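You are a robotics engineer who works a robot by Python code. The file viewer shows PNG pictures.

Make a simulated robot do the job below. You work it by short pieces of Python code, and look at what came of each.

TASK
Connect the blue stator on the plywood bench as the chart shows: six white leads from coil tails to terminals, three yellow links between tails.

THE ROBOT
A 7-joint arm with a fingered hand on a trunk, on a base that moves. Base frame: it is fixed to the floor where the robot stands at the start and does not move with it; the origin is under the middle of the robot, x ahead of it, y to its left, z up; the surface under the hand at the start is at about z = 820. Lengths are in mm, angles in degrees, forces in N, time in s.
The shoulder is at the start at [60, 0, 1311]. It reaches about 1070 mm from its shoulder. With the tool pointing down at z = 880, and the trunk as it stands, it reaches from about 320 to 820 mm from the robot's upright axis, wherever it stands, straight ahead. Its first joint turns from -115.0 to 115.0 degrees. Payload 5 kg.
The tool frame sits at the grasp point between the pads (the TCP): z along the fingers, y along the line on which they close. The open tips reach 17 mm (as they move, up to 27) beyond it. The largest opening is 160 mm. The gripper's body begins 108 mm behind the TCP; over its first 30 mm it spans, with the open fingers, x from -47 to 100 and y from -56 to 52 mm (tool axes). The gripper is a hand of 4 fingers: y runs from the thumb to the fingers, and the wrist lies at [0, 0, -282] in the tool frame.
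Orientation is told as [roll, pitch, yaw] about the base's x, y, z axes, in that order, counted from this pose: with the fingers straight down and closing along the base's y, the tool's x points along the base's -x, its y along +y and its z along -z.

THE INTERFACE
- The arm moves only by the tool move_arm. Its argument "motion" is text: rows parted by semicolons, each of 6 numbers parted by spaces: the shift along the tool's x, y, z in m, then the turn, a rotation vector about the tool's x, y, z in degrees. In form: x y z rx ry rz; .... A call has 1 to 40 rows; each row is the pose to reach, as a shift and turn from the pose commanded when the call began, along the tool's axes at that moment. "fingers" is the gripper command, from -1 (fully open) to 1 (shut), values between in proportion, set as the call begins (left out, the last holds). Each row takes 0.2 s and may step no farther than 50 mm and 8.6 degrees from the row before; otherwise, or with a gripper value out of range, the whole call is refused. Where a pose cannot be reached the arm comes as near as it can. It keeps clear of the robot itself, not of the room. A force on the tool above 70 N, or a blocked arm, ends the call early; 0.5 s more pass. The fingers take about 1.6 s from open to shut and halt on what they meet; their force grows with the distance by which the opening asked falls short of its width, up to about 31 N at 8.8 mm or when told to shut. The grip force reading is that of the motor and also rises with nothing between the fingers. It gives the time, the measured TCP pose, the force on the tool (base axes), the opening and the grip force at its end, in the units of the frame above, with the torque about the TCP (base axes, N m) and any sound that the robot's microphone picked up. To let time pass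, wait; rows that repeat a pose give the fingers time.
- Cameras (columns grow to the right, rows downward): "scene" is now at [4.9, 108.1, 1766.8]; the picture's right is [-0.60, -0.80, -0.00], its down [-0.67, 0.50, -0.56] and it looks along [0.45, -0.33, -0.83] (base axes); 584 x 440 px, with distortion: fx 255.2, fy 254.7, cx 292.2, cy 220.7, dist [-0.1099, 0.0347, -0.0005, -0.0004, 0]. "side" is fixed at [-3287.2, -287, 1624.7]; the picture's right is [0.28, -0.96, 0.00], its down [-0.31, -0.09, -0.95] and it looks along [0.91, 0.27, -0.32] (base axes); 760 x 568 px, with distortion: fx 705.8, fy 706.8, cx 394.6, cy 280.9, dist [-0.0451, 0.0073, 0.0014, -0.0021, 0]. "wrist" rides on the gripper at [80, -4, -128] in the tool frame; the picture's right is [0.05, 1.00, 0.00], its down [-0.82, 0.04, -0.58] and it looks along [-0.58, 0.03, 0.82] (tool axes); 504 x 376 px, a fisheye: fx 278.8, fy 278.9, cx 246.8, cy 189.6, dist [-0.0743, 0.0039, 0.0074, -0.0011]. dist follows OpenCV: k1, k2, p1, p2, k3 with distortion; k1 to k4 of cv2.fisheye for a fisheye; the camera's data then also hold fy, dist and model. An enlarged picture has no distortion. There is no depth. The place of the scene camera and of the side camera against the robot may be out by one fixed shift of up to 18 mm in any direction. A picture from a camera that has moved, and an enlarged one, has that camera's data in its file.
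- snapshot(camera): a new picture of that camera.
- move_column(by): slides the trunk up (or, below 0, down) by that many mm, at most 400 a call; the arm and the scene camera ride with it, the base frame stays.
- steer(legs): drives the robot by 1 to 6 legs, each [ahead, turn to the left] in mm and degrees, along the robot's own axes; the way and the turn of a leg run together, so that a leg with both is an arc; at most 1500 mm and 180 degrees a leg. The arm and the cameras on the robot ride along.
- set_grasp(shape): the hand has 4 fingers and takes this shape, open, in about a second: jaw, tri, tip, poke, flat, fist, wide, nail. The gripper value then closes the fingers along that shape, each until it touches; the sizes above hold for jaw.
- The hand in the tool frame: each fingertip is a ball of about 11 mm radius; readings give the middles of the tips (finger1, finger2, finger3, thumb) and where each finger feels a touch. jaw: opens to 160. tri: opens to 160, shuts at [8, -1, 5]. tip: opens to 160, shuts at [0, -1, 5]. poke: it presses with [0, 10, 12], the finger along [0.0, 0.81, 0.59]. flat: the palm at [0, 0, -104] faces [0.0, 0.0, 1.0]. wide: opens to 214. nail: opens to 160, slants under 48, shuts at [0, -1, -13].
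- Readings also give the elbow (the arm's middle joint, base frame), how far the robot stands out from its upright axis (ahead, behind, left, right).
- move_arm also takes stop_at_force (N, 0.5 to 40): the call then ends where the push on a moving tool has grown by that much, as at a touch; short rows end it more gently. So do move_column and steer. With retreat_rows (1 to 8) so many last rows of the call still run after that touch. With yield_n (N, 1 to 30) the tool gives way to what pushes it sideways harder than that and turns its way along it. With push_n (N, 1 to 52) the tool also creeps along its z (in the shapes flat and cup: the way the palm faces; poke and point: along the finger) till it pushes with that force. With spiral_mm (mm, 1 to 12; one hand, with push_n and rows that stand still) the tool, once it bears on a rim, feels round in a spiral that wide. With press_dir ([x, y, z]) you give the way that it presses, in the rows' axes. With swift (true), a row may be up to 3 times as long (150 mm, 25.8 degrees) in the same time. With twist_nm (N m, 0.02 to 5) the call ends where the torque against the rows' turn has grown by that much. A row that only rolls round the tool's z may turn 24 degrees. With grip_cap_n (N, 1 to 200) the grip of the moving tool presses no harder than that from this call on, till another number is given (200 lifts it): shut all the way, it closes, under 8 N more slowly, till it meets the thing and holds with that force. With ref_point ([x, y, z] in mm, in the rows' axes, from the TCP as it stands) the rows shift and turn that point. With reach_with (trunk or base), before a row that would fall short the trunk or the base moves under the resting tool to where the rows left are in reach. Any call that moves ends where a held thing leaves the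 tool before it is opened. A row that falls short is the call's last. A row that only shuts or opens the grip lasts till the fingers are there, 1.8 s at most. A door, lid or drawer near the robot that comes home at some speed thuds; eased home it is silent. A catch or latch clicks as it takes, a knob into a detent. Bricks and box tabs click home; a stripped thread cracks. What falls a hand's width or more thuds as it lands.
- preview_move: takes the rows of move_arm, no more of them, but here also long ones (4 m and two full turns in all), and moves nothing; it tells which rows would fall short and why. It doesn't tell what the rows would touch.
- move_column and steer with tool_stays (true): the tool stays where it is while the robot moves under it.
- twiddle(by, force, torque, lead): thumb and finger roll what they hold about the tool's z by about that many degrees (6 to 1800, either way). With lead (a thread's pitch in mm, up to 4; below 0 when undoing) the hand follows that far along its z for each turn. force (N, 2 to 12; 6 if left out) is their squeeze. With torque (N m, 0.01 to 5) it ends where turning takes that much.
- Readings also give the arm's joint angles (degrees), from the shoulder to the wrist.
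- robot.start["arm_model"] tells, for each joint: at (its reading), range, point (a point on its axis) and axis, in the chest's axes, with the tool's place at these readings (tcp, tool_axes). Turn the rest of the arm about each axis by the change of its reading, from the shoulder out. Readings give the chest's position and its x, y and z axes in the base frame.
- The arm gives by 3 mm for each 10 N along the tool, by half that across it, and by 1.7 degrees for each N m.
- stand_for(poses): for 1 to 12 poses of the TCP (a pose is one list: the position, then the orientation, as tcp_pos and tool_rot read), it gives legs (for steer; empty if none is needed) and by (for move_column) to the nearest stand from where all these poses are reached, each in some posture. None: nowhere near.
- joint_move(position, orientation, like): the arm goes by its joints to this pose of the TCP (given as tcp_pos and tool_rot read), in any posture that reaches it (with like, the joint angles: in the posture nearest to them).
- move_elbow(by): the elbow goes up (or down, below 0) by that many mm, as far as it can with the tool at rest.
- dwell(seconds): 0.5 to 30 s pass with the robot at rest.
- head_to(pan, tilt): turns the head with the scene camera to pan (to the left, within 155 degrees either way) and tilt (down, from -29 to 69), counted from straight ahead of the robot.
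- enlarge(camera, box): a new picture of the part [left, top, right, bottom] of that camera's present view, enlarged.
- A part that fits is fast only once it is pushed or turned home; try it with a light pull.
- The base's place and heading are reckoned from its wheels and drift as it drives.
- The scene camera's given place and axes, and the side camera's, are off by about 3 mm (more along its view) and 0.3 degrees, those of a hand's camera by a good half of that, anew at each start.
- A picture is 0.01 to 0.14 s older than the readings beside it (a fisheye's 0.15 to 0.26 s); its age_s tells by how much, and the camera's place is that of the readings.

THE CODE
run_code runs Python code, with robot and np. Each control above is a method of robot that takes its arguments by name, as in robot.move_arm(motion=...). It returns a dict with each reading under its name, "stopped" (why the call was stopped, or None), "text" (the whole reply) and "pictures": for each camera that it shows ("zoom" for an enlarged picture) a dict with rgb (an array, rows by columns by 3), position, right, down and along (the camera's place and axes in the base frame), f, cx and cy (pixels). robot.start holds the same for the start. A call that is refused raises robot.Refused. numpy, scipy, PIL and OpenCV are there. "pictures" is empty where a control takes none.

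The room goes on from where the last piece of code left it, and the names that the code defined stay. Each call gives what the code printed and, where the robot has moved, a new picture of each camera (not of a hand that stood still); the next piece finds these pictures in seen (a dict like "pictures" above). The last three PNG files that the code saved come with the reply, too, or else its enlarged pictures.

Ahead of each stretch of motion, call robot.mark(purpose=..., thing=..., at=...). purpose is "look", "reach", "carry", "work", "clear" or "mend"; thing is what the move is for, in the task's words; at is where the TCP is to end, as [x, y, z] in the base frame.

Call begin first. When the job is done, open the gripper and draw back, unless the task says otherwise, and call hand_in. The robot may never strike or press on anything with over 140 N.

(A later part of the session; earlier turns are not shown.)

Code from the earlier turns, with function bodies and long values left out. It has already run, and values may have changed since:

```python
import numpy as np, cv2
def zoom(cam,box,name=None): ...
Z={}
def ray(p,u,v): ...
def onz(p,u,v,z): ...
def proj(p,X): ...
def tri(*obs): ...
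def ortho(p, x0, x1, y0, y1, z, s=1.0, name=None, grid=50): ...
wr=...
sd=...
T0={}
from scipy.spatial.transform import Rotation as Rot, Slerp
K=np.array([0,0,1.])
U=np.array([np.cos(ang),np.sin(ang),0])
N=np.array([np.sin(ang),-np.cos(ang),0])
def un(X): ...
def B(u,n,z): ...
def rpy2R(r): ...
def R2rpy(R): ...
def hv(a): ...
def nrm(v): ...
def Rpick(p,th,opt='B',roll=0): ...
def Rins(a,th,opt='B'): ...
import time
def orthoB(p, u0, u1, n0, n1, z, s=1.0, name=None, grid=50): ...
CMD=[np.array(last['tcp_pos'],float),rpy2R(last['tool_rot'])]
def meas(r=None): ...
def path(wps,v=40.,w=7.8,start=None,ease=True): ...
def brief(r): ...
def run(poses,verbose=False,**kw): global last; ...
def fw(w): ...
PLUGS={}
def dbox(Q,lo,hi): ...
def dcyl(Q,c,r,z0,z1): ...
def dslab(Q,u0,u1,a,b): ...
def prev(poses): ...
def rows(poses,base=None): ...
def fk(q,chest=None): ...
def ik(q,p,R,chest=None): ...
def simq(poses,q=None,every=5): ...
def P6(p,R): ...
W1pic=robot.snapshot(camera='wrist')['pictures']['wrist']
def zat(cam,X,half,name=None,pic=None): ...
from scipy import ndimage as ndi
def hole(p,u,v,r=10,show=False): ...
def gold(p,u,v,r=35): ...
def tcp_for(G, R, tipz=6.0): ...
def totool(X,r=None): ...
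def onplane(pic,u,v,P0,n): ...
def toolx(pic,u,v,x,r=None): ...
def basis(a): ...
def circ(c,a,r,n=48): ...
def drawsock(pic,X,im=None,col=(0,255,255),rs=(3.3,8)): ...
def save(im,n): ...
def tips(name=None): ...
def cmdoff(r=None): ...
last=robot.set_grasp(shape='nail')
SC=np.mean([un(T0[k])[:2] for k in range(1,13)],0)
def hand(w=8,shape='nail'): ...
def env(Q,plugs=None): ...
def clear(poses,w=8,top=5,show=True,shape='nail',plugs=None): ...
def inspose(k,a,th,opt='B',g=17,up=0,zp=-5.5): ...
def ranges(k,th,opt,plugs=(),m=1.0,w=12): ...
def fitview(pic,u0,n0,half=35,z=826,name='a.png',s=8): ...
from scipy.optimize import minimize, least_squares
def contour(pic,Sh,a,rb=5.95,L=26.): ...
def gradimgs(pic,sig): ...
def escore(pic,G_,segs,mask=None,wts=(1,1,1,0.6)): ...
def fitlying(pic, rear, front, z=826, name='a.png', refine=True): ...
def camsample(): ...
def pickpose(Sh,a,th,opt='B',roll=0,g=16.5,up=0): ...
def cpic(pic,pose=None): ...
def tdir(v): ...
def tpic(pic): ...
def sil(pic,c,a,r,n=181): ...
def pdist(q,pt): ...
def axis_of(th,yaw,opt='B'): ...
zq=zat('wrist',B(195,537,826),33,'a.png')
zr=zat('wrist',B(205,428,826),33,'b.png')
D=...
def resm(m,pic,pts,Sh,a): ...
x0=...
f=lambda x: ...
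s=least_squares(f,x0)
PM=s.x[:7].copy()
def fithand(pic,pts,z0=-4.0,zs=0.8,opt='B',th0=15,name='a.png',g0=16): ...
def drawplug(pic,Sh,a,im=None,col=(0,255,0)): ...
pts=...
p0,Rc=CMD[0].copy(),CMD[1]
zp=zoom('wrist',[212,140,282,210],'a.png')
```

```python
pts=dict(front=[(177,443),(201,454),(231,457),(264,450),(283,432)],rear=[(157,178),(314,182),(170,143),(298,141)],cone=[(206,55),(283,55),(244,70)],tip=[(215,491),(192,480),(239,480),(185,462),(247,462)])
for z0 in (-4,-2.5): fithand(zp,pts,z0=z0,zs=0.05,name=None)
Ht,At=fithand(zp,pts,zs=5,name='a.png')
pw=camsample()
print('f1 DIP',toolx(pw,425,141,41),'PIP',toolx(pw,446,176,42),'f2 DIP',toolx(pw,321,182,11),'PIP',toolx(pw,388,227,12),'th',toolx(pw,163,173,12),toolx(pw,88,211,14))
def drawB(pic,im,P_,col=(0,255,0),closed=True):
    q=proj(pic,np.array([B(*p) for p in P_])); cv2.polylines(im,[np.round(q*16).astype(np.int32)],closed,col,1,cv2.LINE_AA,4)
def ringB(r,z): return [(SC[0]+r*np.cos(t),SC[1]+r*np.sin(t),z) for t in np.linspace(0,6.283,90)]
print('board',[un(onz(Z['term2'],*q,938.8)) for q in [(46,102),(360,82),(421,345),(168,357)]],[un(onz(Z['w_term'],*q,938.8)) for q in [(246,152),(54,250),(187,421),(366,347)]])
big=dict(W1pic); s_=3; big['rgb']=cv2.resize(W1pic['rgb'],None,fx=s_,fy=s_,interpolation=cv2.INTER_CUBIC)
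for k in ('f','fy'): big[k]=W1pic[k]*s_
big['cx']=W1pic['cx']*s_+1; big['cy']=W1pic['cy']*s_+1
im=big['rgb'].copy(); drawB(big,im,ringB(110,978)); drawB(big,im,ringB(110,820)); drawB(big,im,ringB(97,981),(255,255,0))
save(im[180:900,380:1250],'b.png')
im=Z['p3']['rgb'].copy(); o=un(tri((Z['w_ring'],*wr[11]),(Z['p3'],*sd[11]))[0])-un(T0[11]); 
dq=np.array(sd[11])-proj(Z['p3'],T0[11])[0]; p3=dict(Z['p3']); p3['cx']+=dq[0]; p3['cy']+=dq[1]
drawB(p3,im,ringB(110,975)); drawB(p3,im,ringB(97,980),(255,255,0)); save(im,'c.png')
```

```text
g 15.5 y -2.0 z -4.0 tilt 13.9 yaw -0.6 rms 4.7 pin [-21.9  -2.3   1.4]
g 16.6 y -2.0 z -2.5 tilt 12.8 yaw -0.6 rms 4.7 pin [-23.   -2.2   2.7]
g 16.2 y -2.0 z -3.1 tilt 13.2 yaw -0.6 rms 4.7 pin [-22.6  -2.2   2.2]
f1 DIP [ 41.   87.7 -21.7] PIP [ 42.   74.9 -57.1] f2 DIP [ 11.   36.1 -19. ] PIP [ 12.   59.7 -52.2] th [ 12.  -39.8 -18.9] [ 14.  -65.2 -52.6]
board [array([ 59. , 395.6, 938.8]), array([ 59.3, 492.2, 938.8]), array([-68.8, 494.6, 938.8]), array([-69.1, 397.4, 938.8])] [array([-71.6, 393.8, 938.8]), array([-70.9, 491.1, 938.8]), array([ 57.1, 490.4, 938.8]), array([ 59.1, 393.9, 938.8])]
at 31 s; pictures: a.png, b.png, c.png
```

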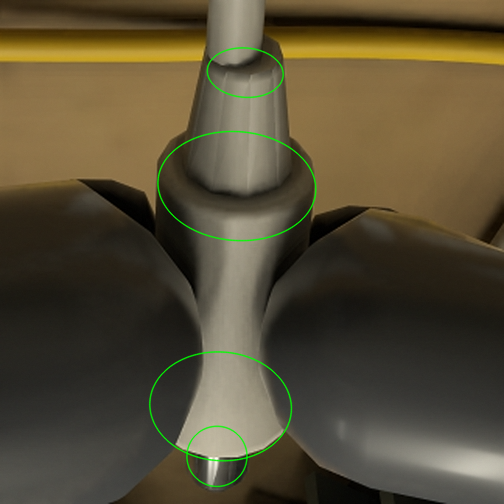

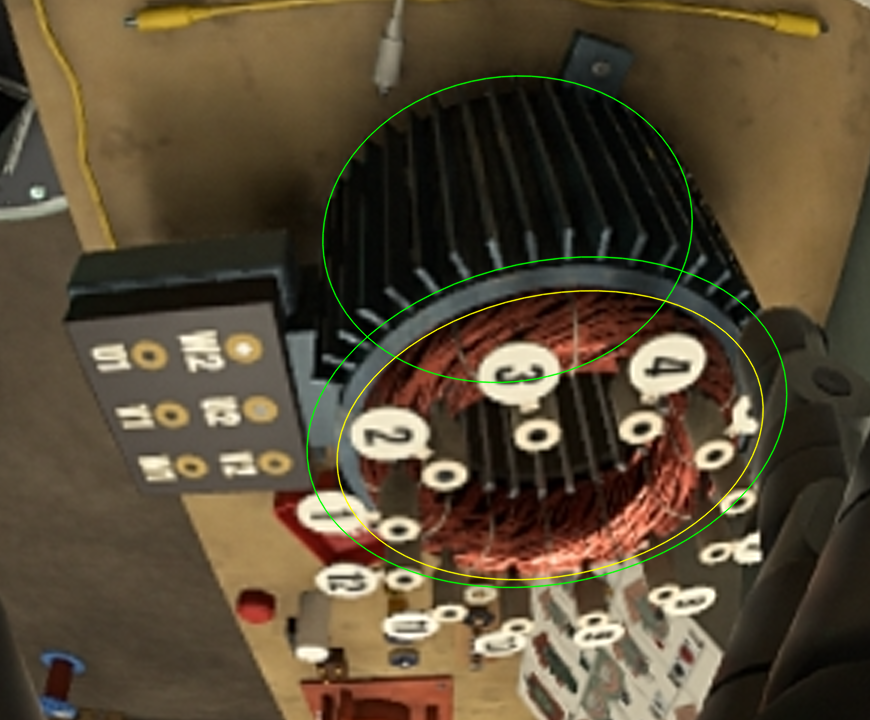

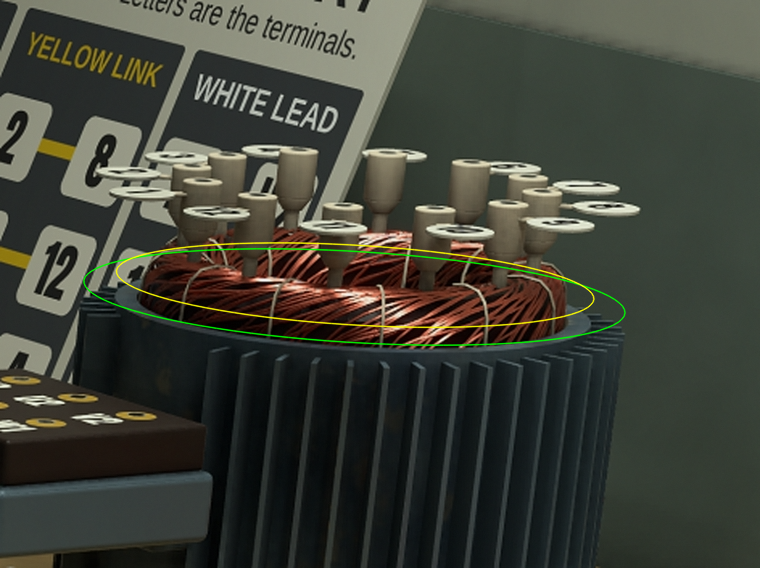

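```python
Ht,At=fithand(zp,pts,zs=5,name='a.png',th0=8)
for z0 in (-4,-2.5): fithand(zp,pts,z0=z0,zs=0.05,name=None,th0=8)
IDLE=[96]
def hand(w=8,shape='nail'):
    S_=[]
    def line(a,b,r0,r1,n,nm):
        for t in np.linspace(0,1,n): S_.append((np.array(a)*(1-t)+np.array(b)*t,r0*(1-t)+r1*t,nm))
    h=w/2
    if shape=='nail':
        f=[(0,10.5+h,-11),(0,34.5+h,-19),(0,58+.8*h,-53),(0,35,-104)]; t=[(0,-13.5-h,-13.5),(0,-38-h,-19.5),(0,-64-.8*h,-53),(0,-35,-104)]
    else:
        f=[(0,10.5+h,6),(0,29+h,-12),(0,46+.8*h,-50),(0,35,-104)]; t=[(0,-13-h,4),(0,-29-h,-16),(0,-54-.8*h,-50),(0,-35,-104)]
    line(f[0],f[1],11,12,6,'f2');line(f[1],f[2],12,13,6,'f2');line(f[2],f[3],13,13,6,'f2')
    line(t[0],t[1],12,13.5,6,'th');line(t[1],t[2],13.5,15,6,'th');line(t[2],t[3],15,17,6,'th')
    ids=[np.array([[125,-15],[103,-32],[75,-63]]),np.array([[96,3.5],[88,-21.5],[73,-58]])]
    for s in sorted({0.,(125-IDLE[0])/29}):
        I=ids[0]*(1-s)+ids[1]*s
        for x in(-30,30): line((x,*I[0]),(x,*I[1]),11,12,4,'idle');line((x,*I[1]),(x,*I[2]),12,12.5,6,'idle');line((x,*I[2]),(x,38,-104),12.5,13,7,'idle')
    for x,y in[(-20,27),(20,27),(0,-27),(-14,-12),(14,-12),(-16,5),(16,5)]: S_.append((np.array((x,y,-134.)),30,'palm'))
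    for y in(-10,10): line((-40,y,-122),(-40,y,-162),9,9,3,'box')
    line((86,-4,-124),(100,-4,-150),15,15,3,'cam');line((60,-4,-160),(100,-4,-155),7,7,3,'cam')
    line((0,0,-175),(0,0,-225),34,34,4,'wrist');line((0,0,-245),(0,0,-300),44,52,4,'wrist')
    return np.array([s[0] for s in S_]),np.array([s[1] for s in S_],float),np.array([s[2] for s in S_])
def env(Q,plugs=None):
    plugs=PLUGS if plugs is None else plugs
    E={'table':dbox(Q,(-1500,355,780),(712,845,820)),'stator':np.minimum(dcyl(Q,SC,111,820,965),dcyl(Q,SC,97,820,971)),'coil':dcyl(Q,SC,87,971,993),
       'board':np.minimum(dbox(Q,(-70,395,916),(59,493,939)),dbox(Q,(-74,391,894),(63,497,918))),
       'chart':dslab(Q,192,614,(704,820),(793,1093)),'poster':dslab(Q,-615,-194,(640,820),(791,1089)),'wall':860-Q[:,1]}
    E['tails']=np.min([dcyl(Q,un(T0[k])[:2],8,995,1025) for k in range(1,13)],0)
    E['labels']=np.min([dcyl(Q,SC+nrm(un(T0[k])[:2]-SC)*99,14,1019,1022) for k in range(1,13)],0)
    for k in plugs:
        q=un(T0[k]); E['plug%s'%k]=np.minimum(dcyl(Q,q[:2],6,q[2],q[2]+26),dcyl(Q,q[:2],3.5,q[2],q[2]+38))
    return E
def inspose(k,a,th,opt='B',g=16.5,up=0,zp=-3):
    R=Rins(a,th,opt); return T0[k]+K*(g+up)-R@np.array([0,-2,zp]),R
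def best(k,th,opt,plugs=(),w=10):
    c=[(clear([inspose(k,a,th,opt)],w,show=False,plugs=plugs),a) for a in range(-10,260,5)]
    m=max(c); ok=[a for v,a in c if v>0.5]; out=[]
    for a in ok:
        if out and a==out[-1][1]+5: out[-1][1]=a
        else: out.append([a,a])
    return out if out else '(%.0f@%d)'%m
for idl in (96,110):
  IDLE[0]=idl; print('idle',idl)
  for k in ['V2','U2','W2','W1','V1','U1',5,7]:
    print(k,' | '.join('%s%d %s'%(o,th,best(k,th,o)) for o in 'BA' for th in (0,8,16,25,35)))
```

```text
g 15.5 y -2.1 z -2.6 tilt 9.5 yaw -0.5 rms 0.9 pin [-22.2  -2.2   1.1]
g 14.5 y -2.1 z -4.0 tilt 10.4 yaw -0.4 rms 1.1 pin [-21.1  -2.3  -0.1]
g 15.6 y -2.1 z -2.5 tilt 9.4 yaw -0.5 rms 0.9 pin [-22.3  -2.2   1.2]
idle 96
V2 B0 [[145, 165]] | B8 [[105, 170]] | B16 [[95, 170]] | B25 [[95, 170]] | B35 [[95, 165]] | A0 (-4@195) | A8 (-3@195) | A16 (-2@195) | A25 (-1@190) | A35 [[190, 190]]
U2 B0 (-1@150) | B8 [[150, 150]] | B16 [[140, 155]] | B25 [[125, 150]] | B35 [[115, 145]] | A0 (-0@100) | A8 [[100, 100]] | A16 [[95, 110]] | A25 [[100, 125]] | A35 [[105, 135]]
W2 B0 (-4@55) | B8 (-2@55) | B16 (-1@55) | B25 (-1@60) | B35 [[60, 60]] | A0 [[85, 110]] | A8 [[80, 150]] | A16 [[80, 155]] | A25 [[80, 155]] | A35 [[85, 155]]
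W1 B0 [[100, 185]] | B8 [[65, 185]] | B16 [[50, 190]] | B25 [[45, 190]] | B35 [[20, 180]] | A0 [[160, 225]] | A8 [[160, 225]] | A16 [[155, 225]] | A25 [[155, 230]] | A35 [[150, 255]]
V1 B0 [[40, 155]] | B8 [[40, 160]] | B16 [[40, 160]] | B25 [[35, 165]] | B35 [[25, 165]] | A0 [[95, 210]] | A8 [[90, 210]] | A16 [[90, 210]] | A25 [[85, 215]] | A35 [[85, 225]]
U1 B0 [[25, 90]] | B8 [[25, 90]] | B16 [[25, 95]] | B25 [[20, 95]] | B35 [[0, 100]] | A0 [[65, 160]] | A8 [[65, 185]] | A16 [[60, 205]] | A25 [[60, 205]] | A35 [[70, 230]]
5 B0 (-7@25) | B8 (-8@225) | B16 [[225, 230]] | B25 [[85, 85], [205, 245]] | B35 [[100, 100], [195, 250]] | A0 [[25, 80]] | A8 [[25, 95]] | A16 [[20, 120]] | A25 [[5, 105]] | A35 [[5, 145]]
7 B0 [[200, 215]] | B8 [[185, 220]] | B16 [[165, 225]] | B25 [[25, 25], [145, 240]] | B35 [[40, 40], [135, 245]] | A0 (-1@30) | A8 [[30, 35]] | A16 [[25, 60]] | A25 [[10, 45], [185, 185]] | A35 [[5, 85], [195, 195]]
idle 110
V2 B0 [[145, 175]] | B8 [[100, 175]] | B16 [[95, 180]] | B25 [[95, 180]] | B35 [[95, 175]] | A0 (-2@180) | A8 [[180, 190]] | A16 [[180, 190]] | A25 [[175, 190]] | A35 [[175, 190]]
U2 B0 (0@155) | B8 [[150, 160]] | B16 [[140, 160]] | B25 [[120, 160]] | B35 [[110, 160]] | A0 (-0@95) | A8 [[95, 100]] | A16 [[90, 110]] | A25 [[90, 130]] | A35 [[95, 140]]
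W2 B0 (-1@70) | B8 [[60, 70]] | B16 [[60, 75]] | B25 [[60, 75]] | B35 [[60, 80]] | A0 [[75, 110]] | A8 [[75, 155]] | A16 [[70, 160]] | A25 [[70, 155]] | A35 [[75, 155]]
W1 B0 [[100, 185]] | B8 [[65, 190]] | B16 [[50, 190]] | B25 [[45, 195]] | B35 [[20, 190]] | A0 [[150, 225]] | A8 [[150, 225]] | A16 [[145, 225]] | A25 [[145, 230]] | A35 [[145, 255]]
V1 B0 [[40, 170]] | B8 [[40, 175]] | B16 [[40, 175]] | B25 [[35, 180]] | B35 [[25, 175]] | A0 [[80, 210]] | A8 [[75, 210]] | A16 [[75, 210]] | A25 [[70, 215]] | A35 [[75, 225]]
U1 B0 [[25, 100]] | B8 [[25, 100]] | B16 [[25, 105]] | B25 [[20, 105]] | B35 [[0, 110]] | A0 [[65, 160]] | A8 [[60, 185]] | A16 [[60, 205]] | A25 [[60, 205]] | A35 [[60, 230]]
5 B0 (-4@25) | B8 (-8@225) | B16 [[220, 230]] | B25 [[5, 5], [85, 85], [200, 245]] | B35 [[0, 5], [100, 100], [190, 250]] | A0 [[25, 80]] | A8 [[25, 95]] | A16 [[20, 120]] | A25 [[5, 105]] | A35 [[5, 150]]
7 B0 [[200, 215]] | B8 [[185, 220]] | B16 [[160, 225]] | B25 [[25, 25], [140, 240]] | B35 [[40, 40], [130, 245]] | A0 (-1@30) | A8 [[30, 35]] | A16 [[25, 60]] | A25 [[10, 45], [185, 185]] | A35 [[5, 90], [195, 195]]
at 31 s; pictures: a.png
```

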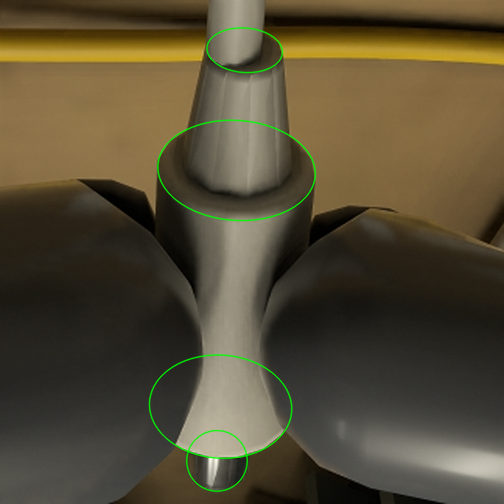

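```python
IDLE[0]=96
def Rhold(a_az,At):
    # tool rotation that puts the plug axis At (tool frame) straight down, the hand leaning toward azimuth a_az
    zt=np.array([0,0,1.]); e1=nrm(At); e2=nrm(zt-(zt@e1)*e1); e3=np.cross(e1,e2)
    w1=-K; w2=-hv(a_az); w3=np.cross(w1,w2)
    return np.stack([w1,w2,w3],1)@np.stack([e1,e2,e3],1).T
def holdpose(X,a_az,Ht,At,up=0):
    R=Rhold(a_az,At); return np.array(X)+K*up-R@Ht,R
for az in (145,150,153,156):
    print(az,end=' '); clear([holdpose(T0['U2'],az,Ht,At)],8,top=4)
AZ=152
pe=holdpose(T0['U2'],AZ,Ht,At,up=32)
Rmid=Slerp([0,1],Rot.from_matrix([CMD[1],pe[1]]))
print(np.degrees((Rot.from_matrix(CMD[1]).inv()*Rot.from_matrix(pe[1])).magnitude()))
wp=[(B(165,455,965),Rmid(0.15).as_matrix()),(B(85,440,1005),Rmid(0.55).as_matrix()),(pe[0]+B(12,-18,12),Rmid(0.93).as_matrix()),pe]
pp=path(wp,v=25,w=6); print(len(pp)); clear(pp,8,top=6); prev(pp+[holdpose(T0['U2'],AZ,Ht,At,up=-3)]); simq(pp,every=3)
```

```text
145 clear: board-idle -3@0, stator-idle 14@0, labels-idle 27@0, coil-idle 30@0
150 clear: board-idle 3@0, stator-idle 7@0, coil-idle 22@0, labels-idle 25@0
153 clear: stator-idle 2@0, board-th 4@0, coil-idle 17@0, labels-idle 24@0
156 clear: stator-idle -3@0, board-th 4@0, coil-idle 12@0, tails-idle 21@0
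109.26109435350864
21
clear: labels-idle -12@10, stator-idle 4@20, tails-idle 6@9, coil-idle 15@12, board-idle 22@20, table-idle 75@0
every row is in reach
fingertips at the last pose, as now bent (base frame): [[235.0, -485.0, 981.0], [256.0, -401.0, 953.0], [225.0, -480.0, 922.0], [266.0, -375.0, 953.0]]
0 [ 19.8  57.6  -8.3 110.3 -40.4  19.6  59.5] elbow [ 243.3  322.2 1548.4] wrist [ 266.3  451.  1175.5] 
3 [ 18.9  45.8 -15.3 128.1 -36.3  -2.4  70.1] elbow [ 218.6  286.3 1616.6] wrist [ 190.2  396.8 1238.3] 
6 [ 24.3  42.8 -20.7 139.5 -27.3 -30.2  75.4] elbow [ 183.7  290.9 1633.1] wrist [ 102.   351.5 1251.3] 
9 [ 39.7  45.3 -19.4 145.6 -22.8 -57.4  80.1] elbow [ 114.9  328.4 1619.8] wrist [  21.4  306.6 1236.5] 
12 [ 58.4  54.  -15.5 145.2 -22.2 -82.1  86. ] elbow [  17.1  368.5 1570.6] wrist [ -45.6  267.  1193.9] 
15 [ 76.   64.3 -11.  139.3 -25.2 -99.4  93. ] elbow [ -90.2  372.5 1507.2] wrist [ -96.8  238.1 1135.6] 
18 [  90.3   74.3   -5.2  130.2  -28.6 -110.2  101.5] elbow [-176.6  344.5 1440.8] wrist [-126.9  223.3 1068. ] 
20 [  94.4   79.1   -2.   124.4  -29.1 -112.2  105.4] elbow [-199.2  332.4 1408.3] wrist [-131.7  231.2 1032.3]
at 31 s; pictures: scene, wrist, side
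```

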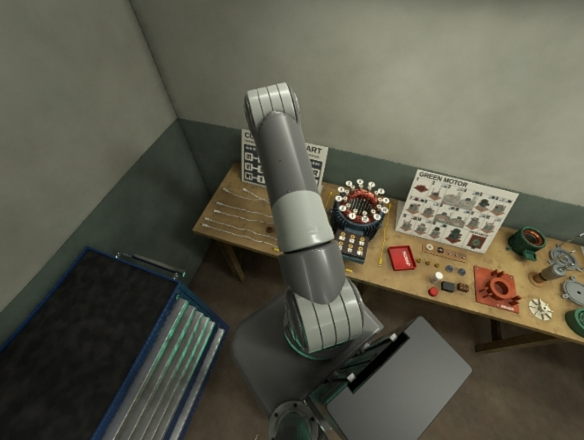

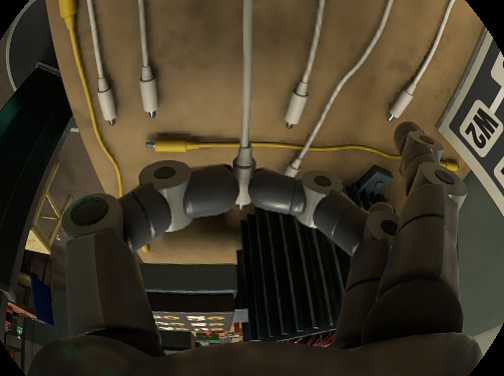

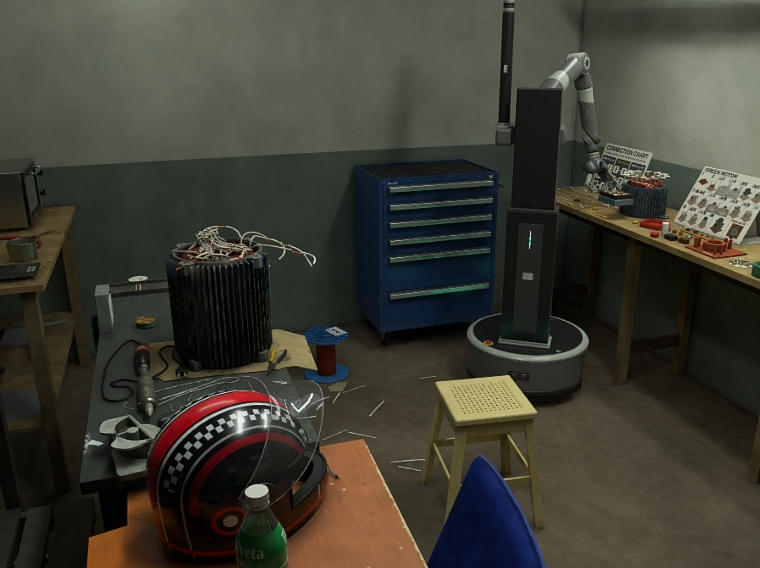

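```python
AZ=151
pe=holdpose(T0['U2']+B(0,-6,0),AZ,Ht,At,up=30)
Rmid=Slerp([0,1],Rot.from_matrix([CMD[1],pe[1]]))
wp=[(B(178,462,955),Rmid(0.2).as_matrix()),(B(125,425,995),Rmid(0.6).as_matrix()),(B(45,428,998),Rmid(0.92).as_matrix()),pe]
pp=path(wp,v=22,w=6); print(len(pp)); c=clear(pp,8,top=6); r_=prev(pp)
if c>5 and 'every row' in r_['text']:
    r=run(pp,verbose=True); time.sleep(1.0)
    zp=zoom('wrist',[212,140,282,210],'a.png'); zs=zat('wrist',T0['U2'],45,'b.png'); Z['hs']=zat('side',T0['U2']+U*100,50,'c.png')
```

```text
22
clear: labels-idle -9@7, stator-idle 10@21, board-idle 14@19, tails-idle 23@7, coil-idle 29@6, table-idle 76@0
would fall short: row 11, 12, 13, 14 (row 11: joint 4 at its end (1 is at the shoulder); short by 10.0 mm and 6.0 degrees; another posture of the arm reaches the last pose; with reach_with the robot looks for a place from which the rows are in reach)
fingertips at the last pose, as now bent (base frame): [[230.0, -479.0, 1014.0], [253.0, -396.0, 986.0], [220.0, -475.0, 955.0], [264.0, -370.0, 986.0]]
at 31 s; pictures: scene, wrist, side
```

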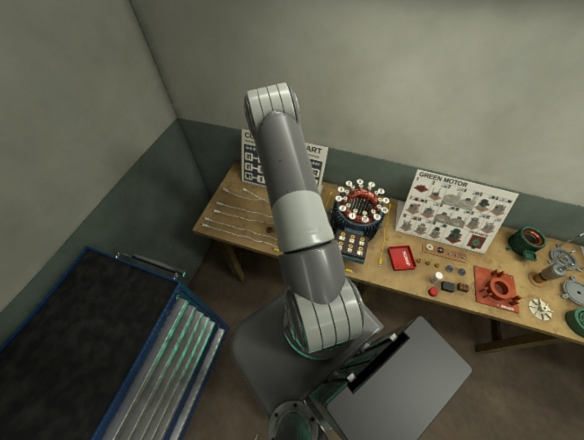

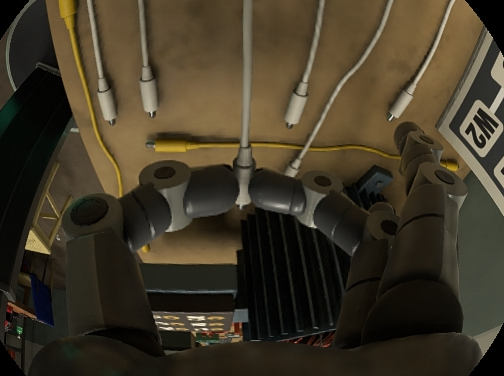

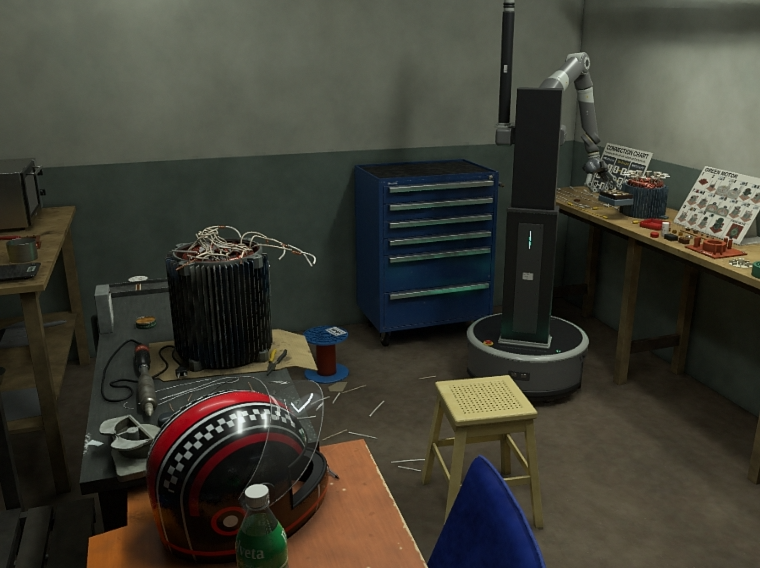

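```python
def shoulder(): return un(np.array(last['chest position'])+60*np.array(last['chest axes'][0]))
def envmin(Q,plugs=None):
    return np.min(list(env(Q,plugs).values()),0)
def plan(goal,start=None,w=10,margin=18,held=None,via=None,anchor=None,maxd=None,shape='nail',extra=None,n=22,d0=None,d1=None,dmin=335,verbose=True,x0=None,turn=None):
    p0,Ra=start or tuple(CMD); p1,Rb=goal
    C_,r_,nm=hand(w,shape); sel=np.arange(len(r_))[::2]; C_=C_[sel]; r_=r_[sel]+1
    if held is not None:
        C_=np.vstack([C_,held[0]+held[1]*7,held[0]-held[1]*3]); r_=np.r_[r_,3,6]
    wv=Rot.from_matrix(Rb@Ra.T).as_rotvec()
    if turn is not None and np.sign(wv[2])!=np.sign(turn): wv=wv/np.linalg.norm(wv)*(np.linalg.norm(wv)-2*np.pi)
    sh=shoulder(); M=np.stack([U,N,K],1)
    def curve(x,t):
        t=t[:,None]; b=[5*t*(1-t)**4,10*t**2*(1-t)**3,10*t**3*(1-t)**2,5*t**4*(1-t)]
        X=x[:12].reshape(4,3)*30
        P=p0+(p1-p0)*t+sum(b[i]*X[i] for i in range(4))
        Wr=3*t*(1-t)**2*x[12:15]*0.2+3*t**2*(1-t)*x[15:18]*0.2
        R=(Rot.from_rotvec(Wr)*Rot.from_rotvec(t*wv)*Rot.from_matrix(Ra))
        return P,R
    t=np.linspace(0,1,n)
    def dists(P,R):
        W=np.einsum('nij,kj->nki',R.as_matrix(),C_)+P[:,None]; Q=(W@M).reshape(-1,3)
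        d=envmin(Q)
        if extra is not None: d=np.minimum(d,extra(Q))
        return d.reshape(len(P),-1)-r_
    de=dists(*curve(np.zeros(18),np.array([0.,1.])))
    def res(x):
        P,R=curve(x,t); d=dists(P,R)
        s0=np.linalg.norm(P-p0,axis=1)[:,None]; s1=np.linalg.norm(P-p1,axis=1)[:,None]
        mg=np.minimum(margin,np.minimum(de[0]+0.5*s0,de[1]+0.5*s1))
        out=[np.sqrt((np.maximum(mg-d,0)**2).sum(1)+1e-6)*0.6]
        wr_=(P-282*R.as_matrix()[:,:,2])@M; dw=np.linalg.norm(wr_-sh,axis=1)
        out+=[np.maximum(dmin-dw,0)*0.4,np.maximum(dw-765,0)*0.4,np.maximum(215-np.hypot(wr_[:,0],wr_[:,1]),0)*0.4]
        out+=[np.diff(P,axis=0).ravel()*0.05,np.diff(P,2,axis=0).ravel()*0.25,np.degrees((R[:-1].inv()*R[1:]).magnitude())*0.25,x[12:]*0.3]
        if anchor is not None: out.append(np.maximum(np.linalg.norm(P-anchor,axis=1)-maxd,0)*0.5)
        if via is not None:
            for tv,pv,wt_ in via: out.append((curve(x,np.array([tv]))[0][0]-pv)*wt_)
        if d0 is not None: out.append((nrm(P[1]-P[0])-nrm(d0))*6)
        if d1 is not None: out.append((nrm(P[-1]-P[-2])-nrm(d1))*6)
        return np.concatenate(out)
    best_=None
    for xi in ([x0] if x0 is not None else [np.r_[np.tile([0,0,z_],4),np.zeros(6)] for z_ in (0.5,3.)]):
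        s=least_squares(res,xi,max_nfev=40,diff_step=None)
        if best_ is None or s.cost<best_.cost: best_=s
    P,R=curve(best_.x,np.linspace(0,1,60))
    if verbose: print('cost %.1f'%best_.cost,'mid',[un(P[i]).round().tolist() for i in (15,30,45)])
    return [(P[i],R[i].as_matrix()) for i in range(1,60)]
t0=time.time()
wp=plan(pe,held=(Ht,At),d1=-K*0.6+N*0.5-U*0.4); print(time.time()-t0)
pp=path(wp,v=22,w=6); print(len(pp)); c=clear(pp,8,top=6); r_=prev(pp); q=simq(pp,every=4)
```

```text
cost 35.0 mid [[174.0, 438.0, 927.0], [128.0, 406.0, 958.0], [52.0, 416.0, 994.0]]
12.994153261184692
22
clear: labels-idle 0@21, stator-idle 10@21, board-idle 20@21, coil-idle 26@12, tails-idle 32@21, table-idle 69@0
every row is in reach
fingertips at the last pose, as now bent (base frame): [[230.0, -479.0, 1014.0], [253.0, -396.0, 986.0], [220.0, -475.0, 955.0], [264.0, -370.0, 986.0]]
0 [ 19.1  58.6  -9.2 110.4 -40.9  16.8  60.7] elbow [ 248.5  322.1 1542.6] wrist [ 264.   448.2 1168.4] 
4 [ 10.8  58.3 -25.6 130.6 -23.8 -36.8  72.7] elbow [ 278.1  296.3 1546.8] wrist [ 150.4  365.5 1179.3] 
8 [ 30.9  63.  -20.4 139.9 -13.2 -78.5  74.8] elbow [ 183.   370.3 1516.5] wrist [  42.1  296.4 1154.8] 
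12 [  56.3   70.8  -14.8  140.8  -15.4 -105.1   82.4] elbow [  29.  412. 1465.] wrist [ -38.1  234.5 1118.4] 
16 [  78.1   75.   -11.4  137.8  -20.3 -117.7   94.5] elbow [-109.9  384.  1436.7] wrist [ -91.8  194.4 1090.5] 
20 [  90.3   79.3   -5.4  126.7  -22.7 -119.   108.4] elbow [-179.1  348.  1407.3] wrist [-125.6  218.1 1038. ] 
21 [  90.7   80.1   -4.8  125.1  -22.8 -118.7  109.5] elbow [-181.3  347.  1401.6] wrist [-127.4  223.  1030.3]
at 31 s; pictures: scene, wrist, side
```

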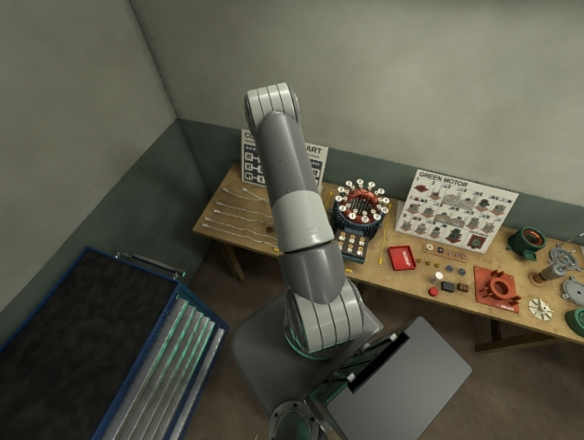

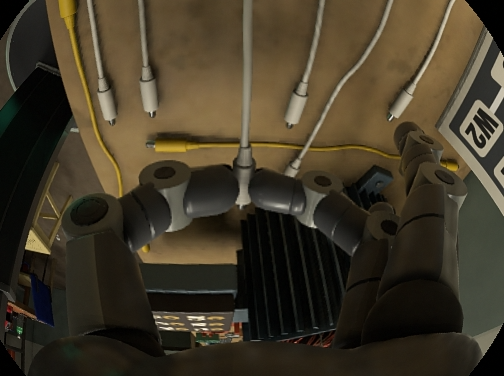

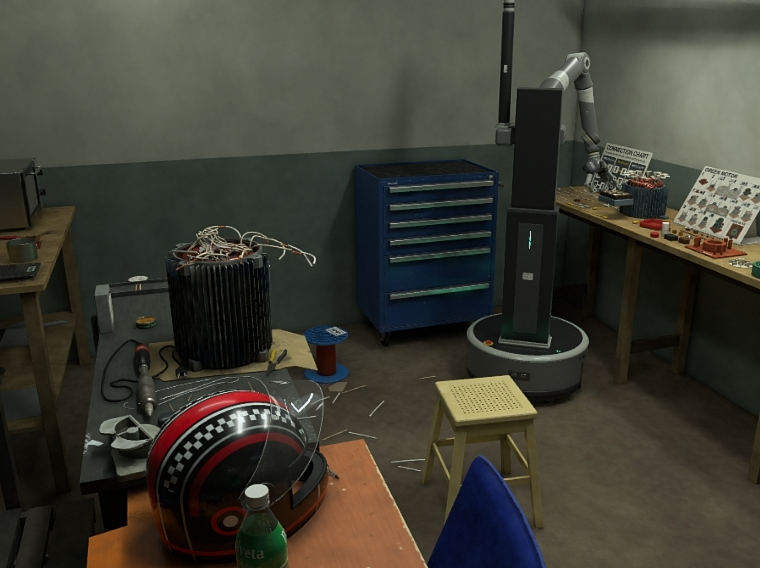

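```python
pe=holdpose(T0['U2']+B(-2,-11,0),AZ,Ht,At,up=22)
wp=plan(pe,held=(Ht,At),d1=-K*0.4+N*0.6-U*0.6)
pp=path(wp,v=22,w=6); print(len(pp)); c=clear(pp,8,top=6); r_=prev(pp)
if c>5 and 'every row' in r_['text']:
    r=run(pp,verbose=True); time.sleep(1.0)
    zp=zoom('wrist',[212,140,282,210],'a.png'); zs=zat('wrist',T0['U2'],45,'b.png'); Z['hs']=zat('side',T0['U2']+U*100,50,'c.png')
```

```text
cost 32.8 mid [[168.0, 436.0, 920.0], [123.0, 403.0, 950.0], [54.0, 413.0, 988.0]]
22
clear: labels-idle 7@20, stator-idle 15@21, board-idle 17@20, coil-idle 29@12, tails-idle 36@12, table-idle 69@0
every row is in reach
fingertips at the last pose, as now bent (base frame): [[225.0, -476.0, 1006.0], [248.0, -393.0, 978.0], [216.0, -472.0, 947.0], [259.0, -367.0, 979.0]]
time: 35.8
tcp_pos: [263.4, -386.8, 976.6]
tool_rot: [2.5, 79.9, 153.8]
contact_force: [0.0, 0.1, -0.5]
torque: [-0.04, 0.04, 0.03]
width: 1.9
grip_force: 8.9
shape: nail
fingertips: [[29.8, 93.8, 4.9], [0.6, 12.0, -10.4], [-30.6, 93.7, 3.6], [-0.1, -14.7, -12.6]]
touch: [-, [-2.5, 5.1, -3.0], -, [-1.6, -7.2, -1.5]]
joint angles: [88.3, 81.4, -7.1, 124.3, -19.9, -122.0, 112.6]
elbow: [65.8, -389.6, 1394.1]
joints allow a turn about the tool's z of: [80.0, -330.0]
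trunk travel left (down, up): [-984.0, 6.0]
robot x, y, heading: [-1.0, 2.4, -0.1]
stands out: [302.0, 302.0, 345.0, 491.0]
chest position: [-0.5, -0.1, 1375.9]
chest axes: [[1.0, 0.0, -0.0001], [0.0, 1.0, 0.0001], [0.0001, -0.0001, 1.0]]
head pan, tilt: [-36.7, 56.2]
t 35.8 un [ -6.9 467.9 976.6] err [0.9 0.7 0.7] rot err [0.3 0.5 0.3] F [0.0, 0.1, -0.5] w 1.9 g 8.9 stop None
at 36 s; pictures: scene, wrist, side, a.png, b.png, c.png
```

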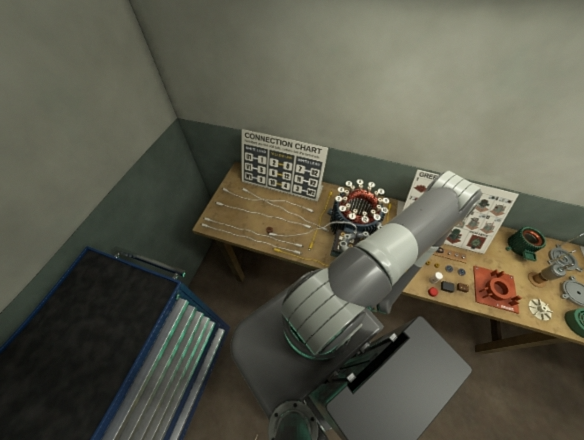

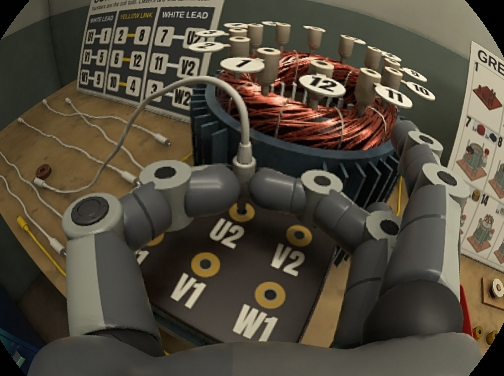

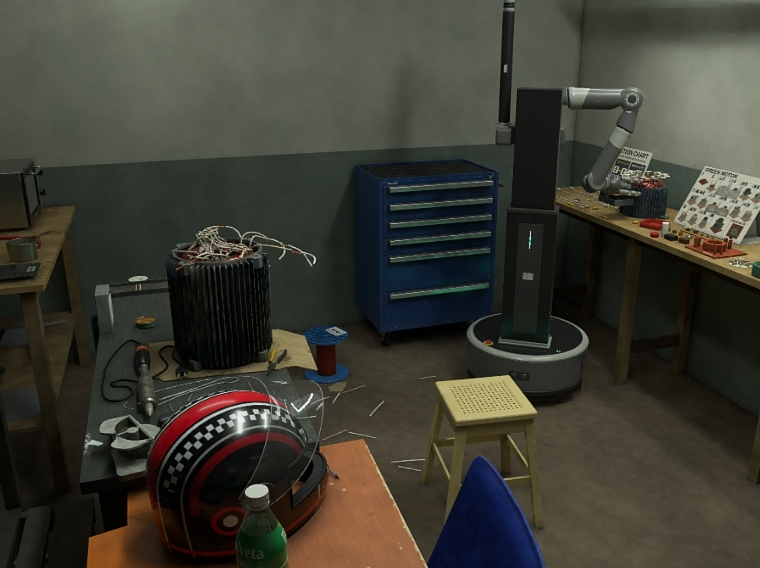

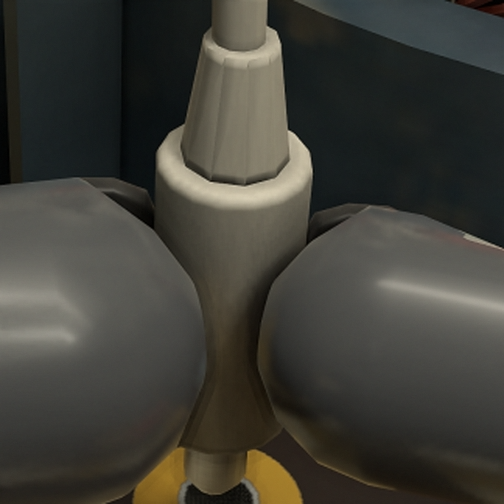

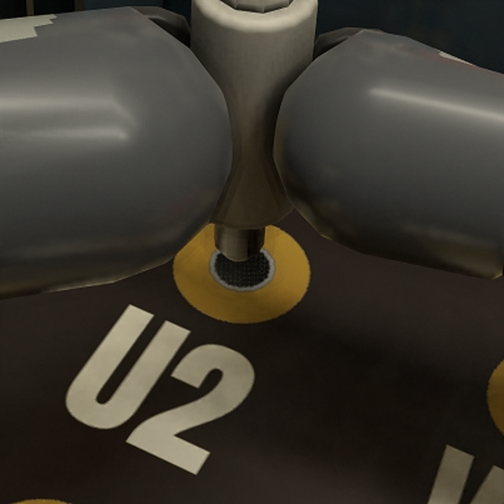

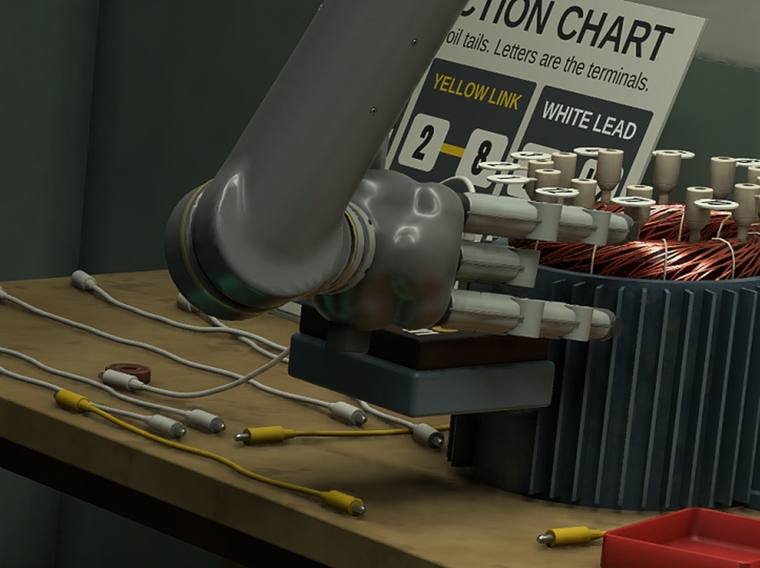

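```python
pts=dict(front=[(180,444),(203,452),(230,454),(262,447),(282,431)],rear=[(154,165),(312,170),(166,137),(299,136),(233,207)],cone=[(202,42),(281,42)],tip=[(215,494),(192,484),(238,484),(185,466),(246,467)])
Ht,At=fithand(zp,pts,zs=5,name='a.png',th0=5)
for z0 in (-4,-2.5): fithand(zp,pts,z0=z0,zs=0.05,name=None,th0=5)
zb=zoom('wrist',[180,190,320,330]); save(zb['rgb'],'b.png')
def goldfit(pic,X,name=None):
    # fit a level circle to the outer edge of the gold ring, in the plane of X
    s=10; h=13; im=orthoB(pic,un(X)[0]-h,un(X)[0]+h,un(X)[1]-h,un(X)[1]+h,X[2],s,None,0).astype(float)
    g=ndi.gaussian_filter((im[...,0]-im[...,2])/(im.sum(2)+30),1.0); m=g>0.16
    m=ndi.binary_fill_holes(m); cs,_=cv2.findContours(m.astype(np.uint8),cv2.RETR_EXTERNAL,cv2.CHAIN_APPROX_NONE); c=max(cs,key=len)[:,0].astype(float)
    f=lambda x: np.hypot(c[:,0]-x[0],c[:,1]-x[1])-x[2]
    x=least_squares(f,[h*s,h*s,80],loss='cauchy',f_scale=1.0).x
    return B(un(X)[0]+h-x[0]/s,un(X)[1]+h-x[1]/s,X[2]),x[2]/s
cb=cpic(zb); G_={}
for k in ('U2','V1','V2','W1'):
    X,rad=goldfit(cb,T0[k]); G_[k]=X; print(k,un(X),un(X-T0[k]),'r %.2f'%rad)
print(np.linalg.norm(G_['V1']-G_['W1']),np.linalg.norm(G_['U2']-G_['V2']),np.linalg.norm(G_['V1']-G_['U2']),np.linalg.norm(G_['V2']-G_['W1']))
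print(np.linalg.norm(T0['V1']-T0['W1']),np.linalg.norm(T0['V1']-T0['U2']))
print('pic-CMD',un(zb['position']-cb['position']))
```

```text
g 15.6 y -2.2 z -1.8 tilt 7.1 yaw -0.2 rms 1.0 pin [-22.4  -2.3   1. ]
g 13.9 y -2.3 z -4.0 tilt 8.4 yaw -0.2 rms 1.3 pin [-20.7  -2.3  -0.9]
g 15.0 y -2.2 z -2.5 tilt 7.5 yaw -0.2 rms 1.0 pin [-21.8  -2.3   0.4]
U2 [ -4.5 472.1 938.7] [ 0.8 -3.7  0. ] r 8.51
V1 [ -4.5 427.  938.8] [ 1.2 -3.8  0. ] r 8.42
V2 [-44.6 472.1 938.6] [ 0.9 -4.1  0. ] r 8.47
W1 [-44.7 427.  938.7] [ 1.2 -4.3  0. ] r 8.21
40.10742825613908 40.07607567479783 45.08065295994102 45.18836643869729
40.12838850174736 44.94075999738502
pic-CMD [-0.3  1.9  1.1]
at 36 s; pictures: a.png, b.png
```

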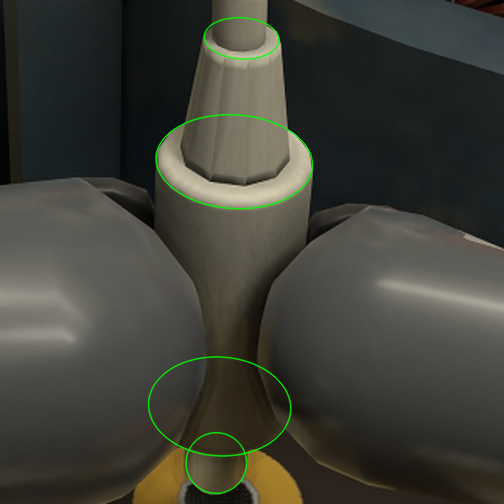

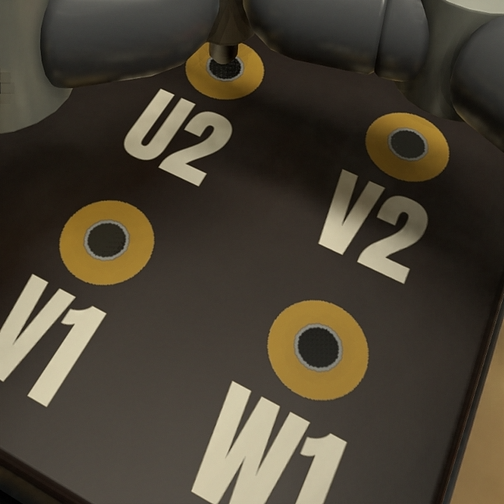

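```python
Ht,At=fithand(zp,pts,z0=-2.5,zs=0.5,name=None,th0=5)
XS=B(-4.5,471.8,939.1)
for az in (149,150,151,152,153): print(az,end=' '); clear([holdpose(T0['U2'],az,Ht,At)],6,top=3)
AZ=151.5
pe=holdpose(XS,AZ,Ht,At,up=12.2)
pp=path([(pe[0]+K*4.5+B(0,-1,0),pe[1]),pe],v=5,w=1.5)
r=run(pp); time.sleep(0.5)
zp=zoom('wrist',[212,155,282,225],'a.png')
Z['hs']=zat('side',T0['U2'],25,'c.png')
```

```text
g 15.2 y -2.2 z -2.2 tilt 7.4 yaw -0.2 rms 1.0 pin [-22.1  -2.3   0.6]
149 clear: board-idle 2@0, stator-idle 8@0, coil-idle 25@0
150 clear: board-idle 3@0, stator-idle 7@0, coil-idle 23@0
151 clear: board-th 4@0, stator-idle 5@0, coil-idle 22@0
152 clear: stator-idle 3@0, board-th 4@0, coil-idle 20@0
153 clear: stator-idle 2@0, board-th 4@0, coil-idle 18@0
t 37.0 un [ -5.2 475.4 967.3] err [ 0.6 -0.4  1. ] rot err [0.2 0.6 0.3] F [0.3, 0.2, 1.0] w 1.9 g 9.2 stop None
at 37 s; pictures: scene, wrist, side, a.png, c.png
```

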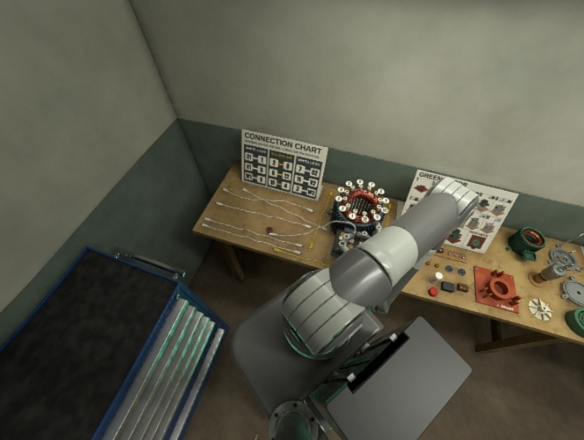

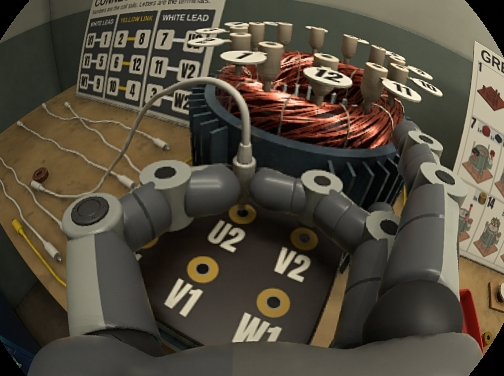

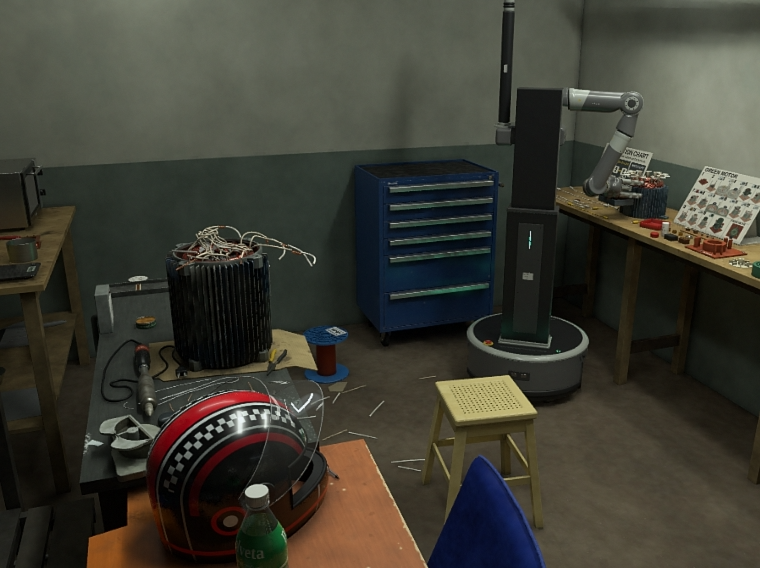

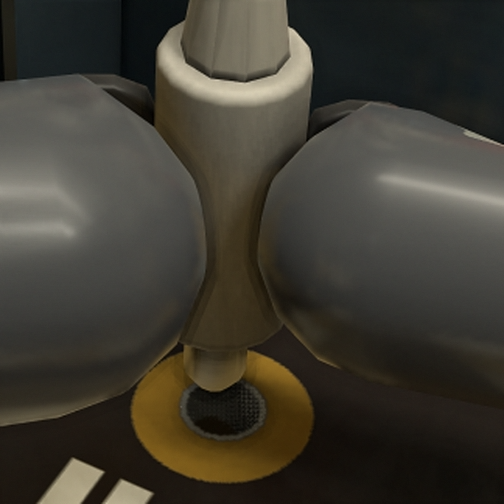

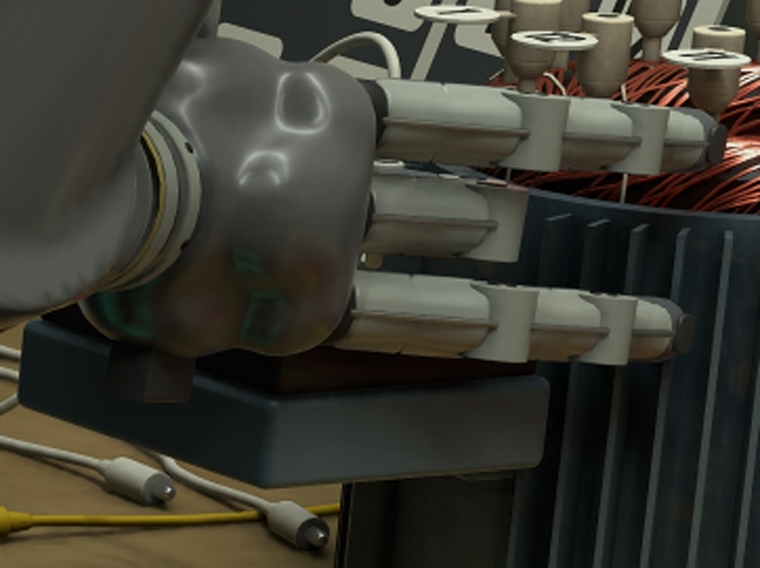

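```python
cb=cpic(zp); X,rad=goldfit(cb,XS); print('socket',un(X),rad)
pts=dict(front=[(184,339),(230,348),(262,341),(282,325)],rear=[(155,60),(313,65),(166,32),(299,31),(233,102)],tip=[(215,391),(192,380),(238,380),(184,360),(247,362)])
H2,A2=fithand(zp,pts,z0=-2.3,zs=0.3,name=None,th0=5)
pin=CMD[0]+CMD[1]@(H2+7*A2); print('pin centre',un(pin),'offset',un(X-pin),'axis',un(CMD[1]@A2*100))
zs=zat('side',T0['U2']+K*40,22,'c.png')
im=zs['rgb'].copy(); off=T0['U2']-X
im=drawplug(zs,CMD[0]+CMD[1]@H2+off,CMD[1]@A2,im)
for k in (10,11,12): im=drawsock(zs,T0[k],im,rs=(8,))
save(im,'b.png')
```

```text
socket [ -5.9 470.8 939.1] 8.28597236745264
g 15.1 y -2.2 z -2.1 tilt 7.0 yaw -0.3 rms 1.2 pin [-22.   -2.3   0.6]
pin centre [ -4.5 471.7 944.4] offset [-1.4 -1.  -5.3] axis [  -0.1   -0.7 -100. ]
at 37 s; pictures: c.png, b.png
```

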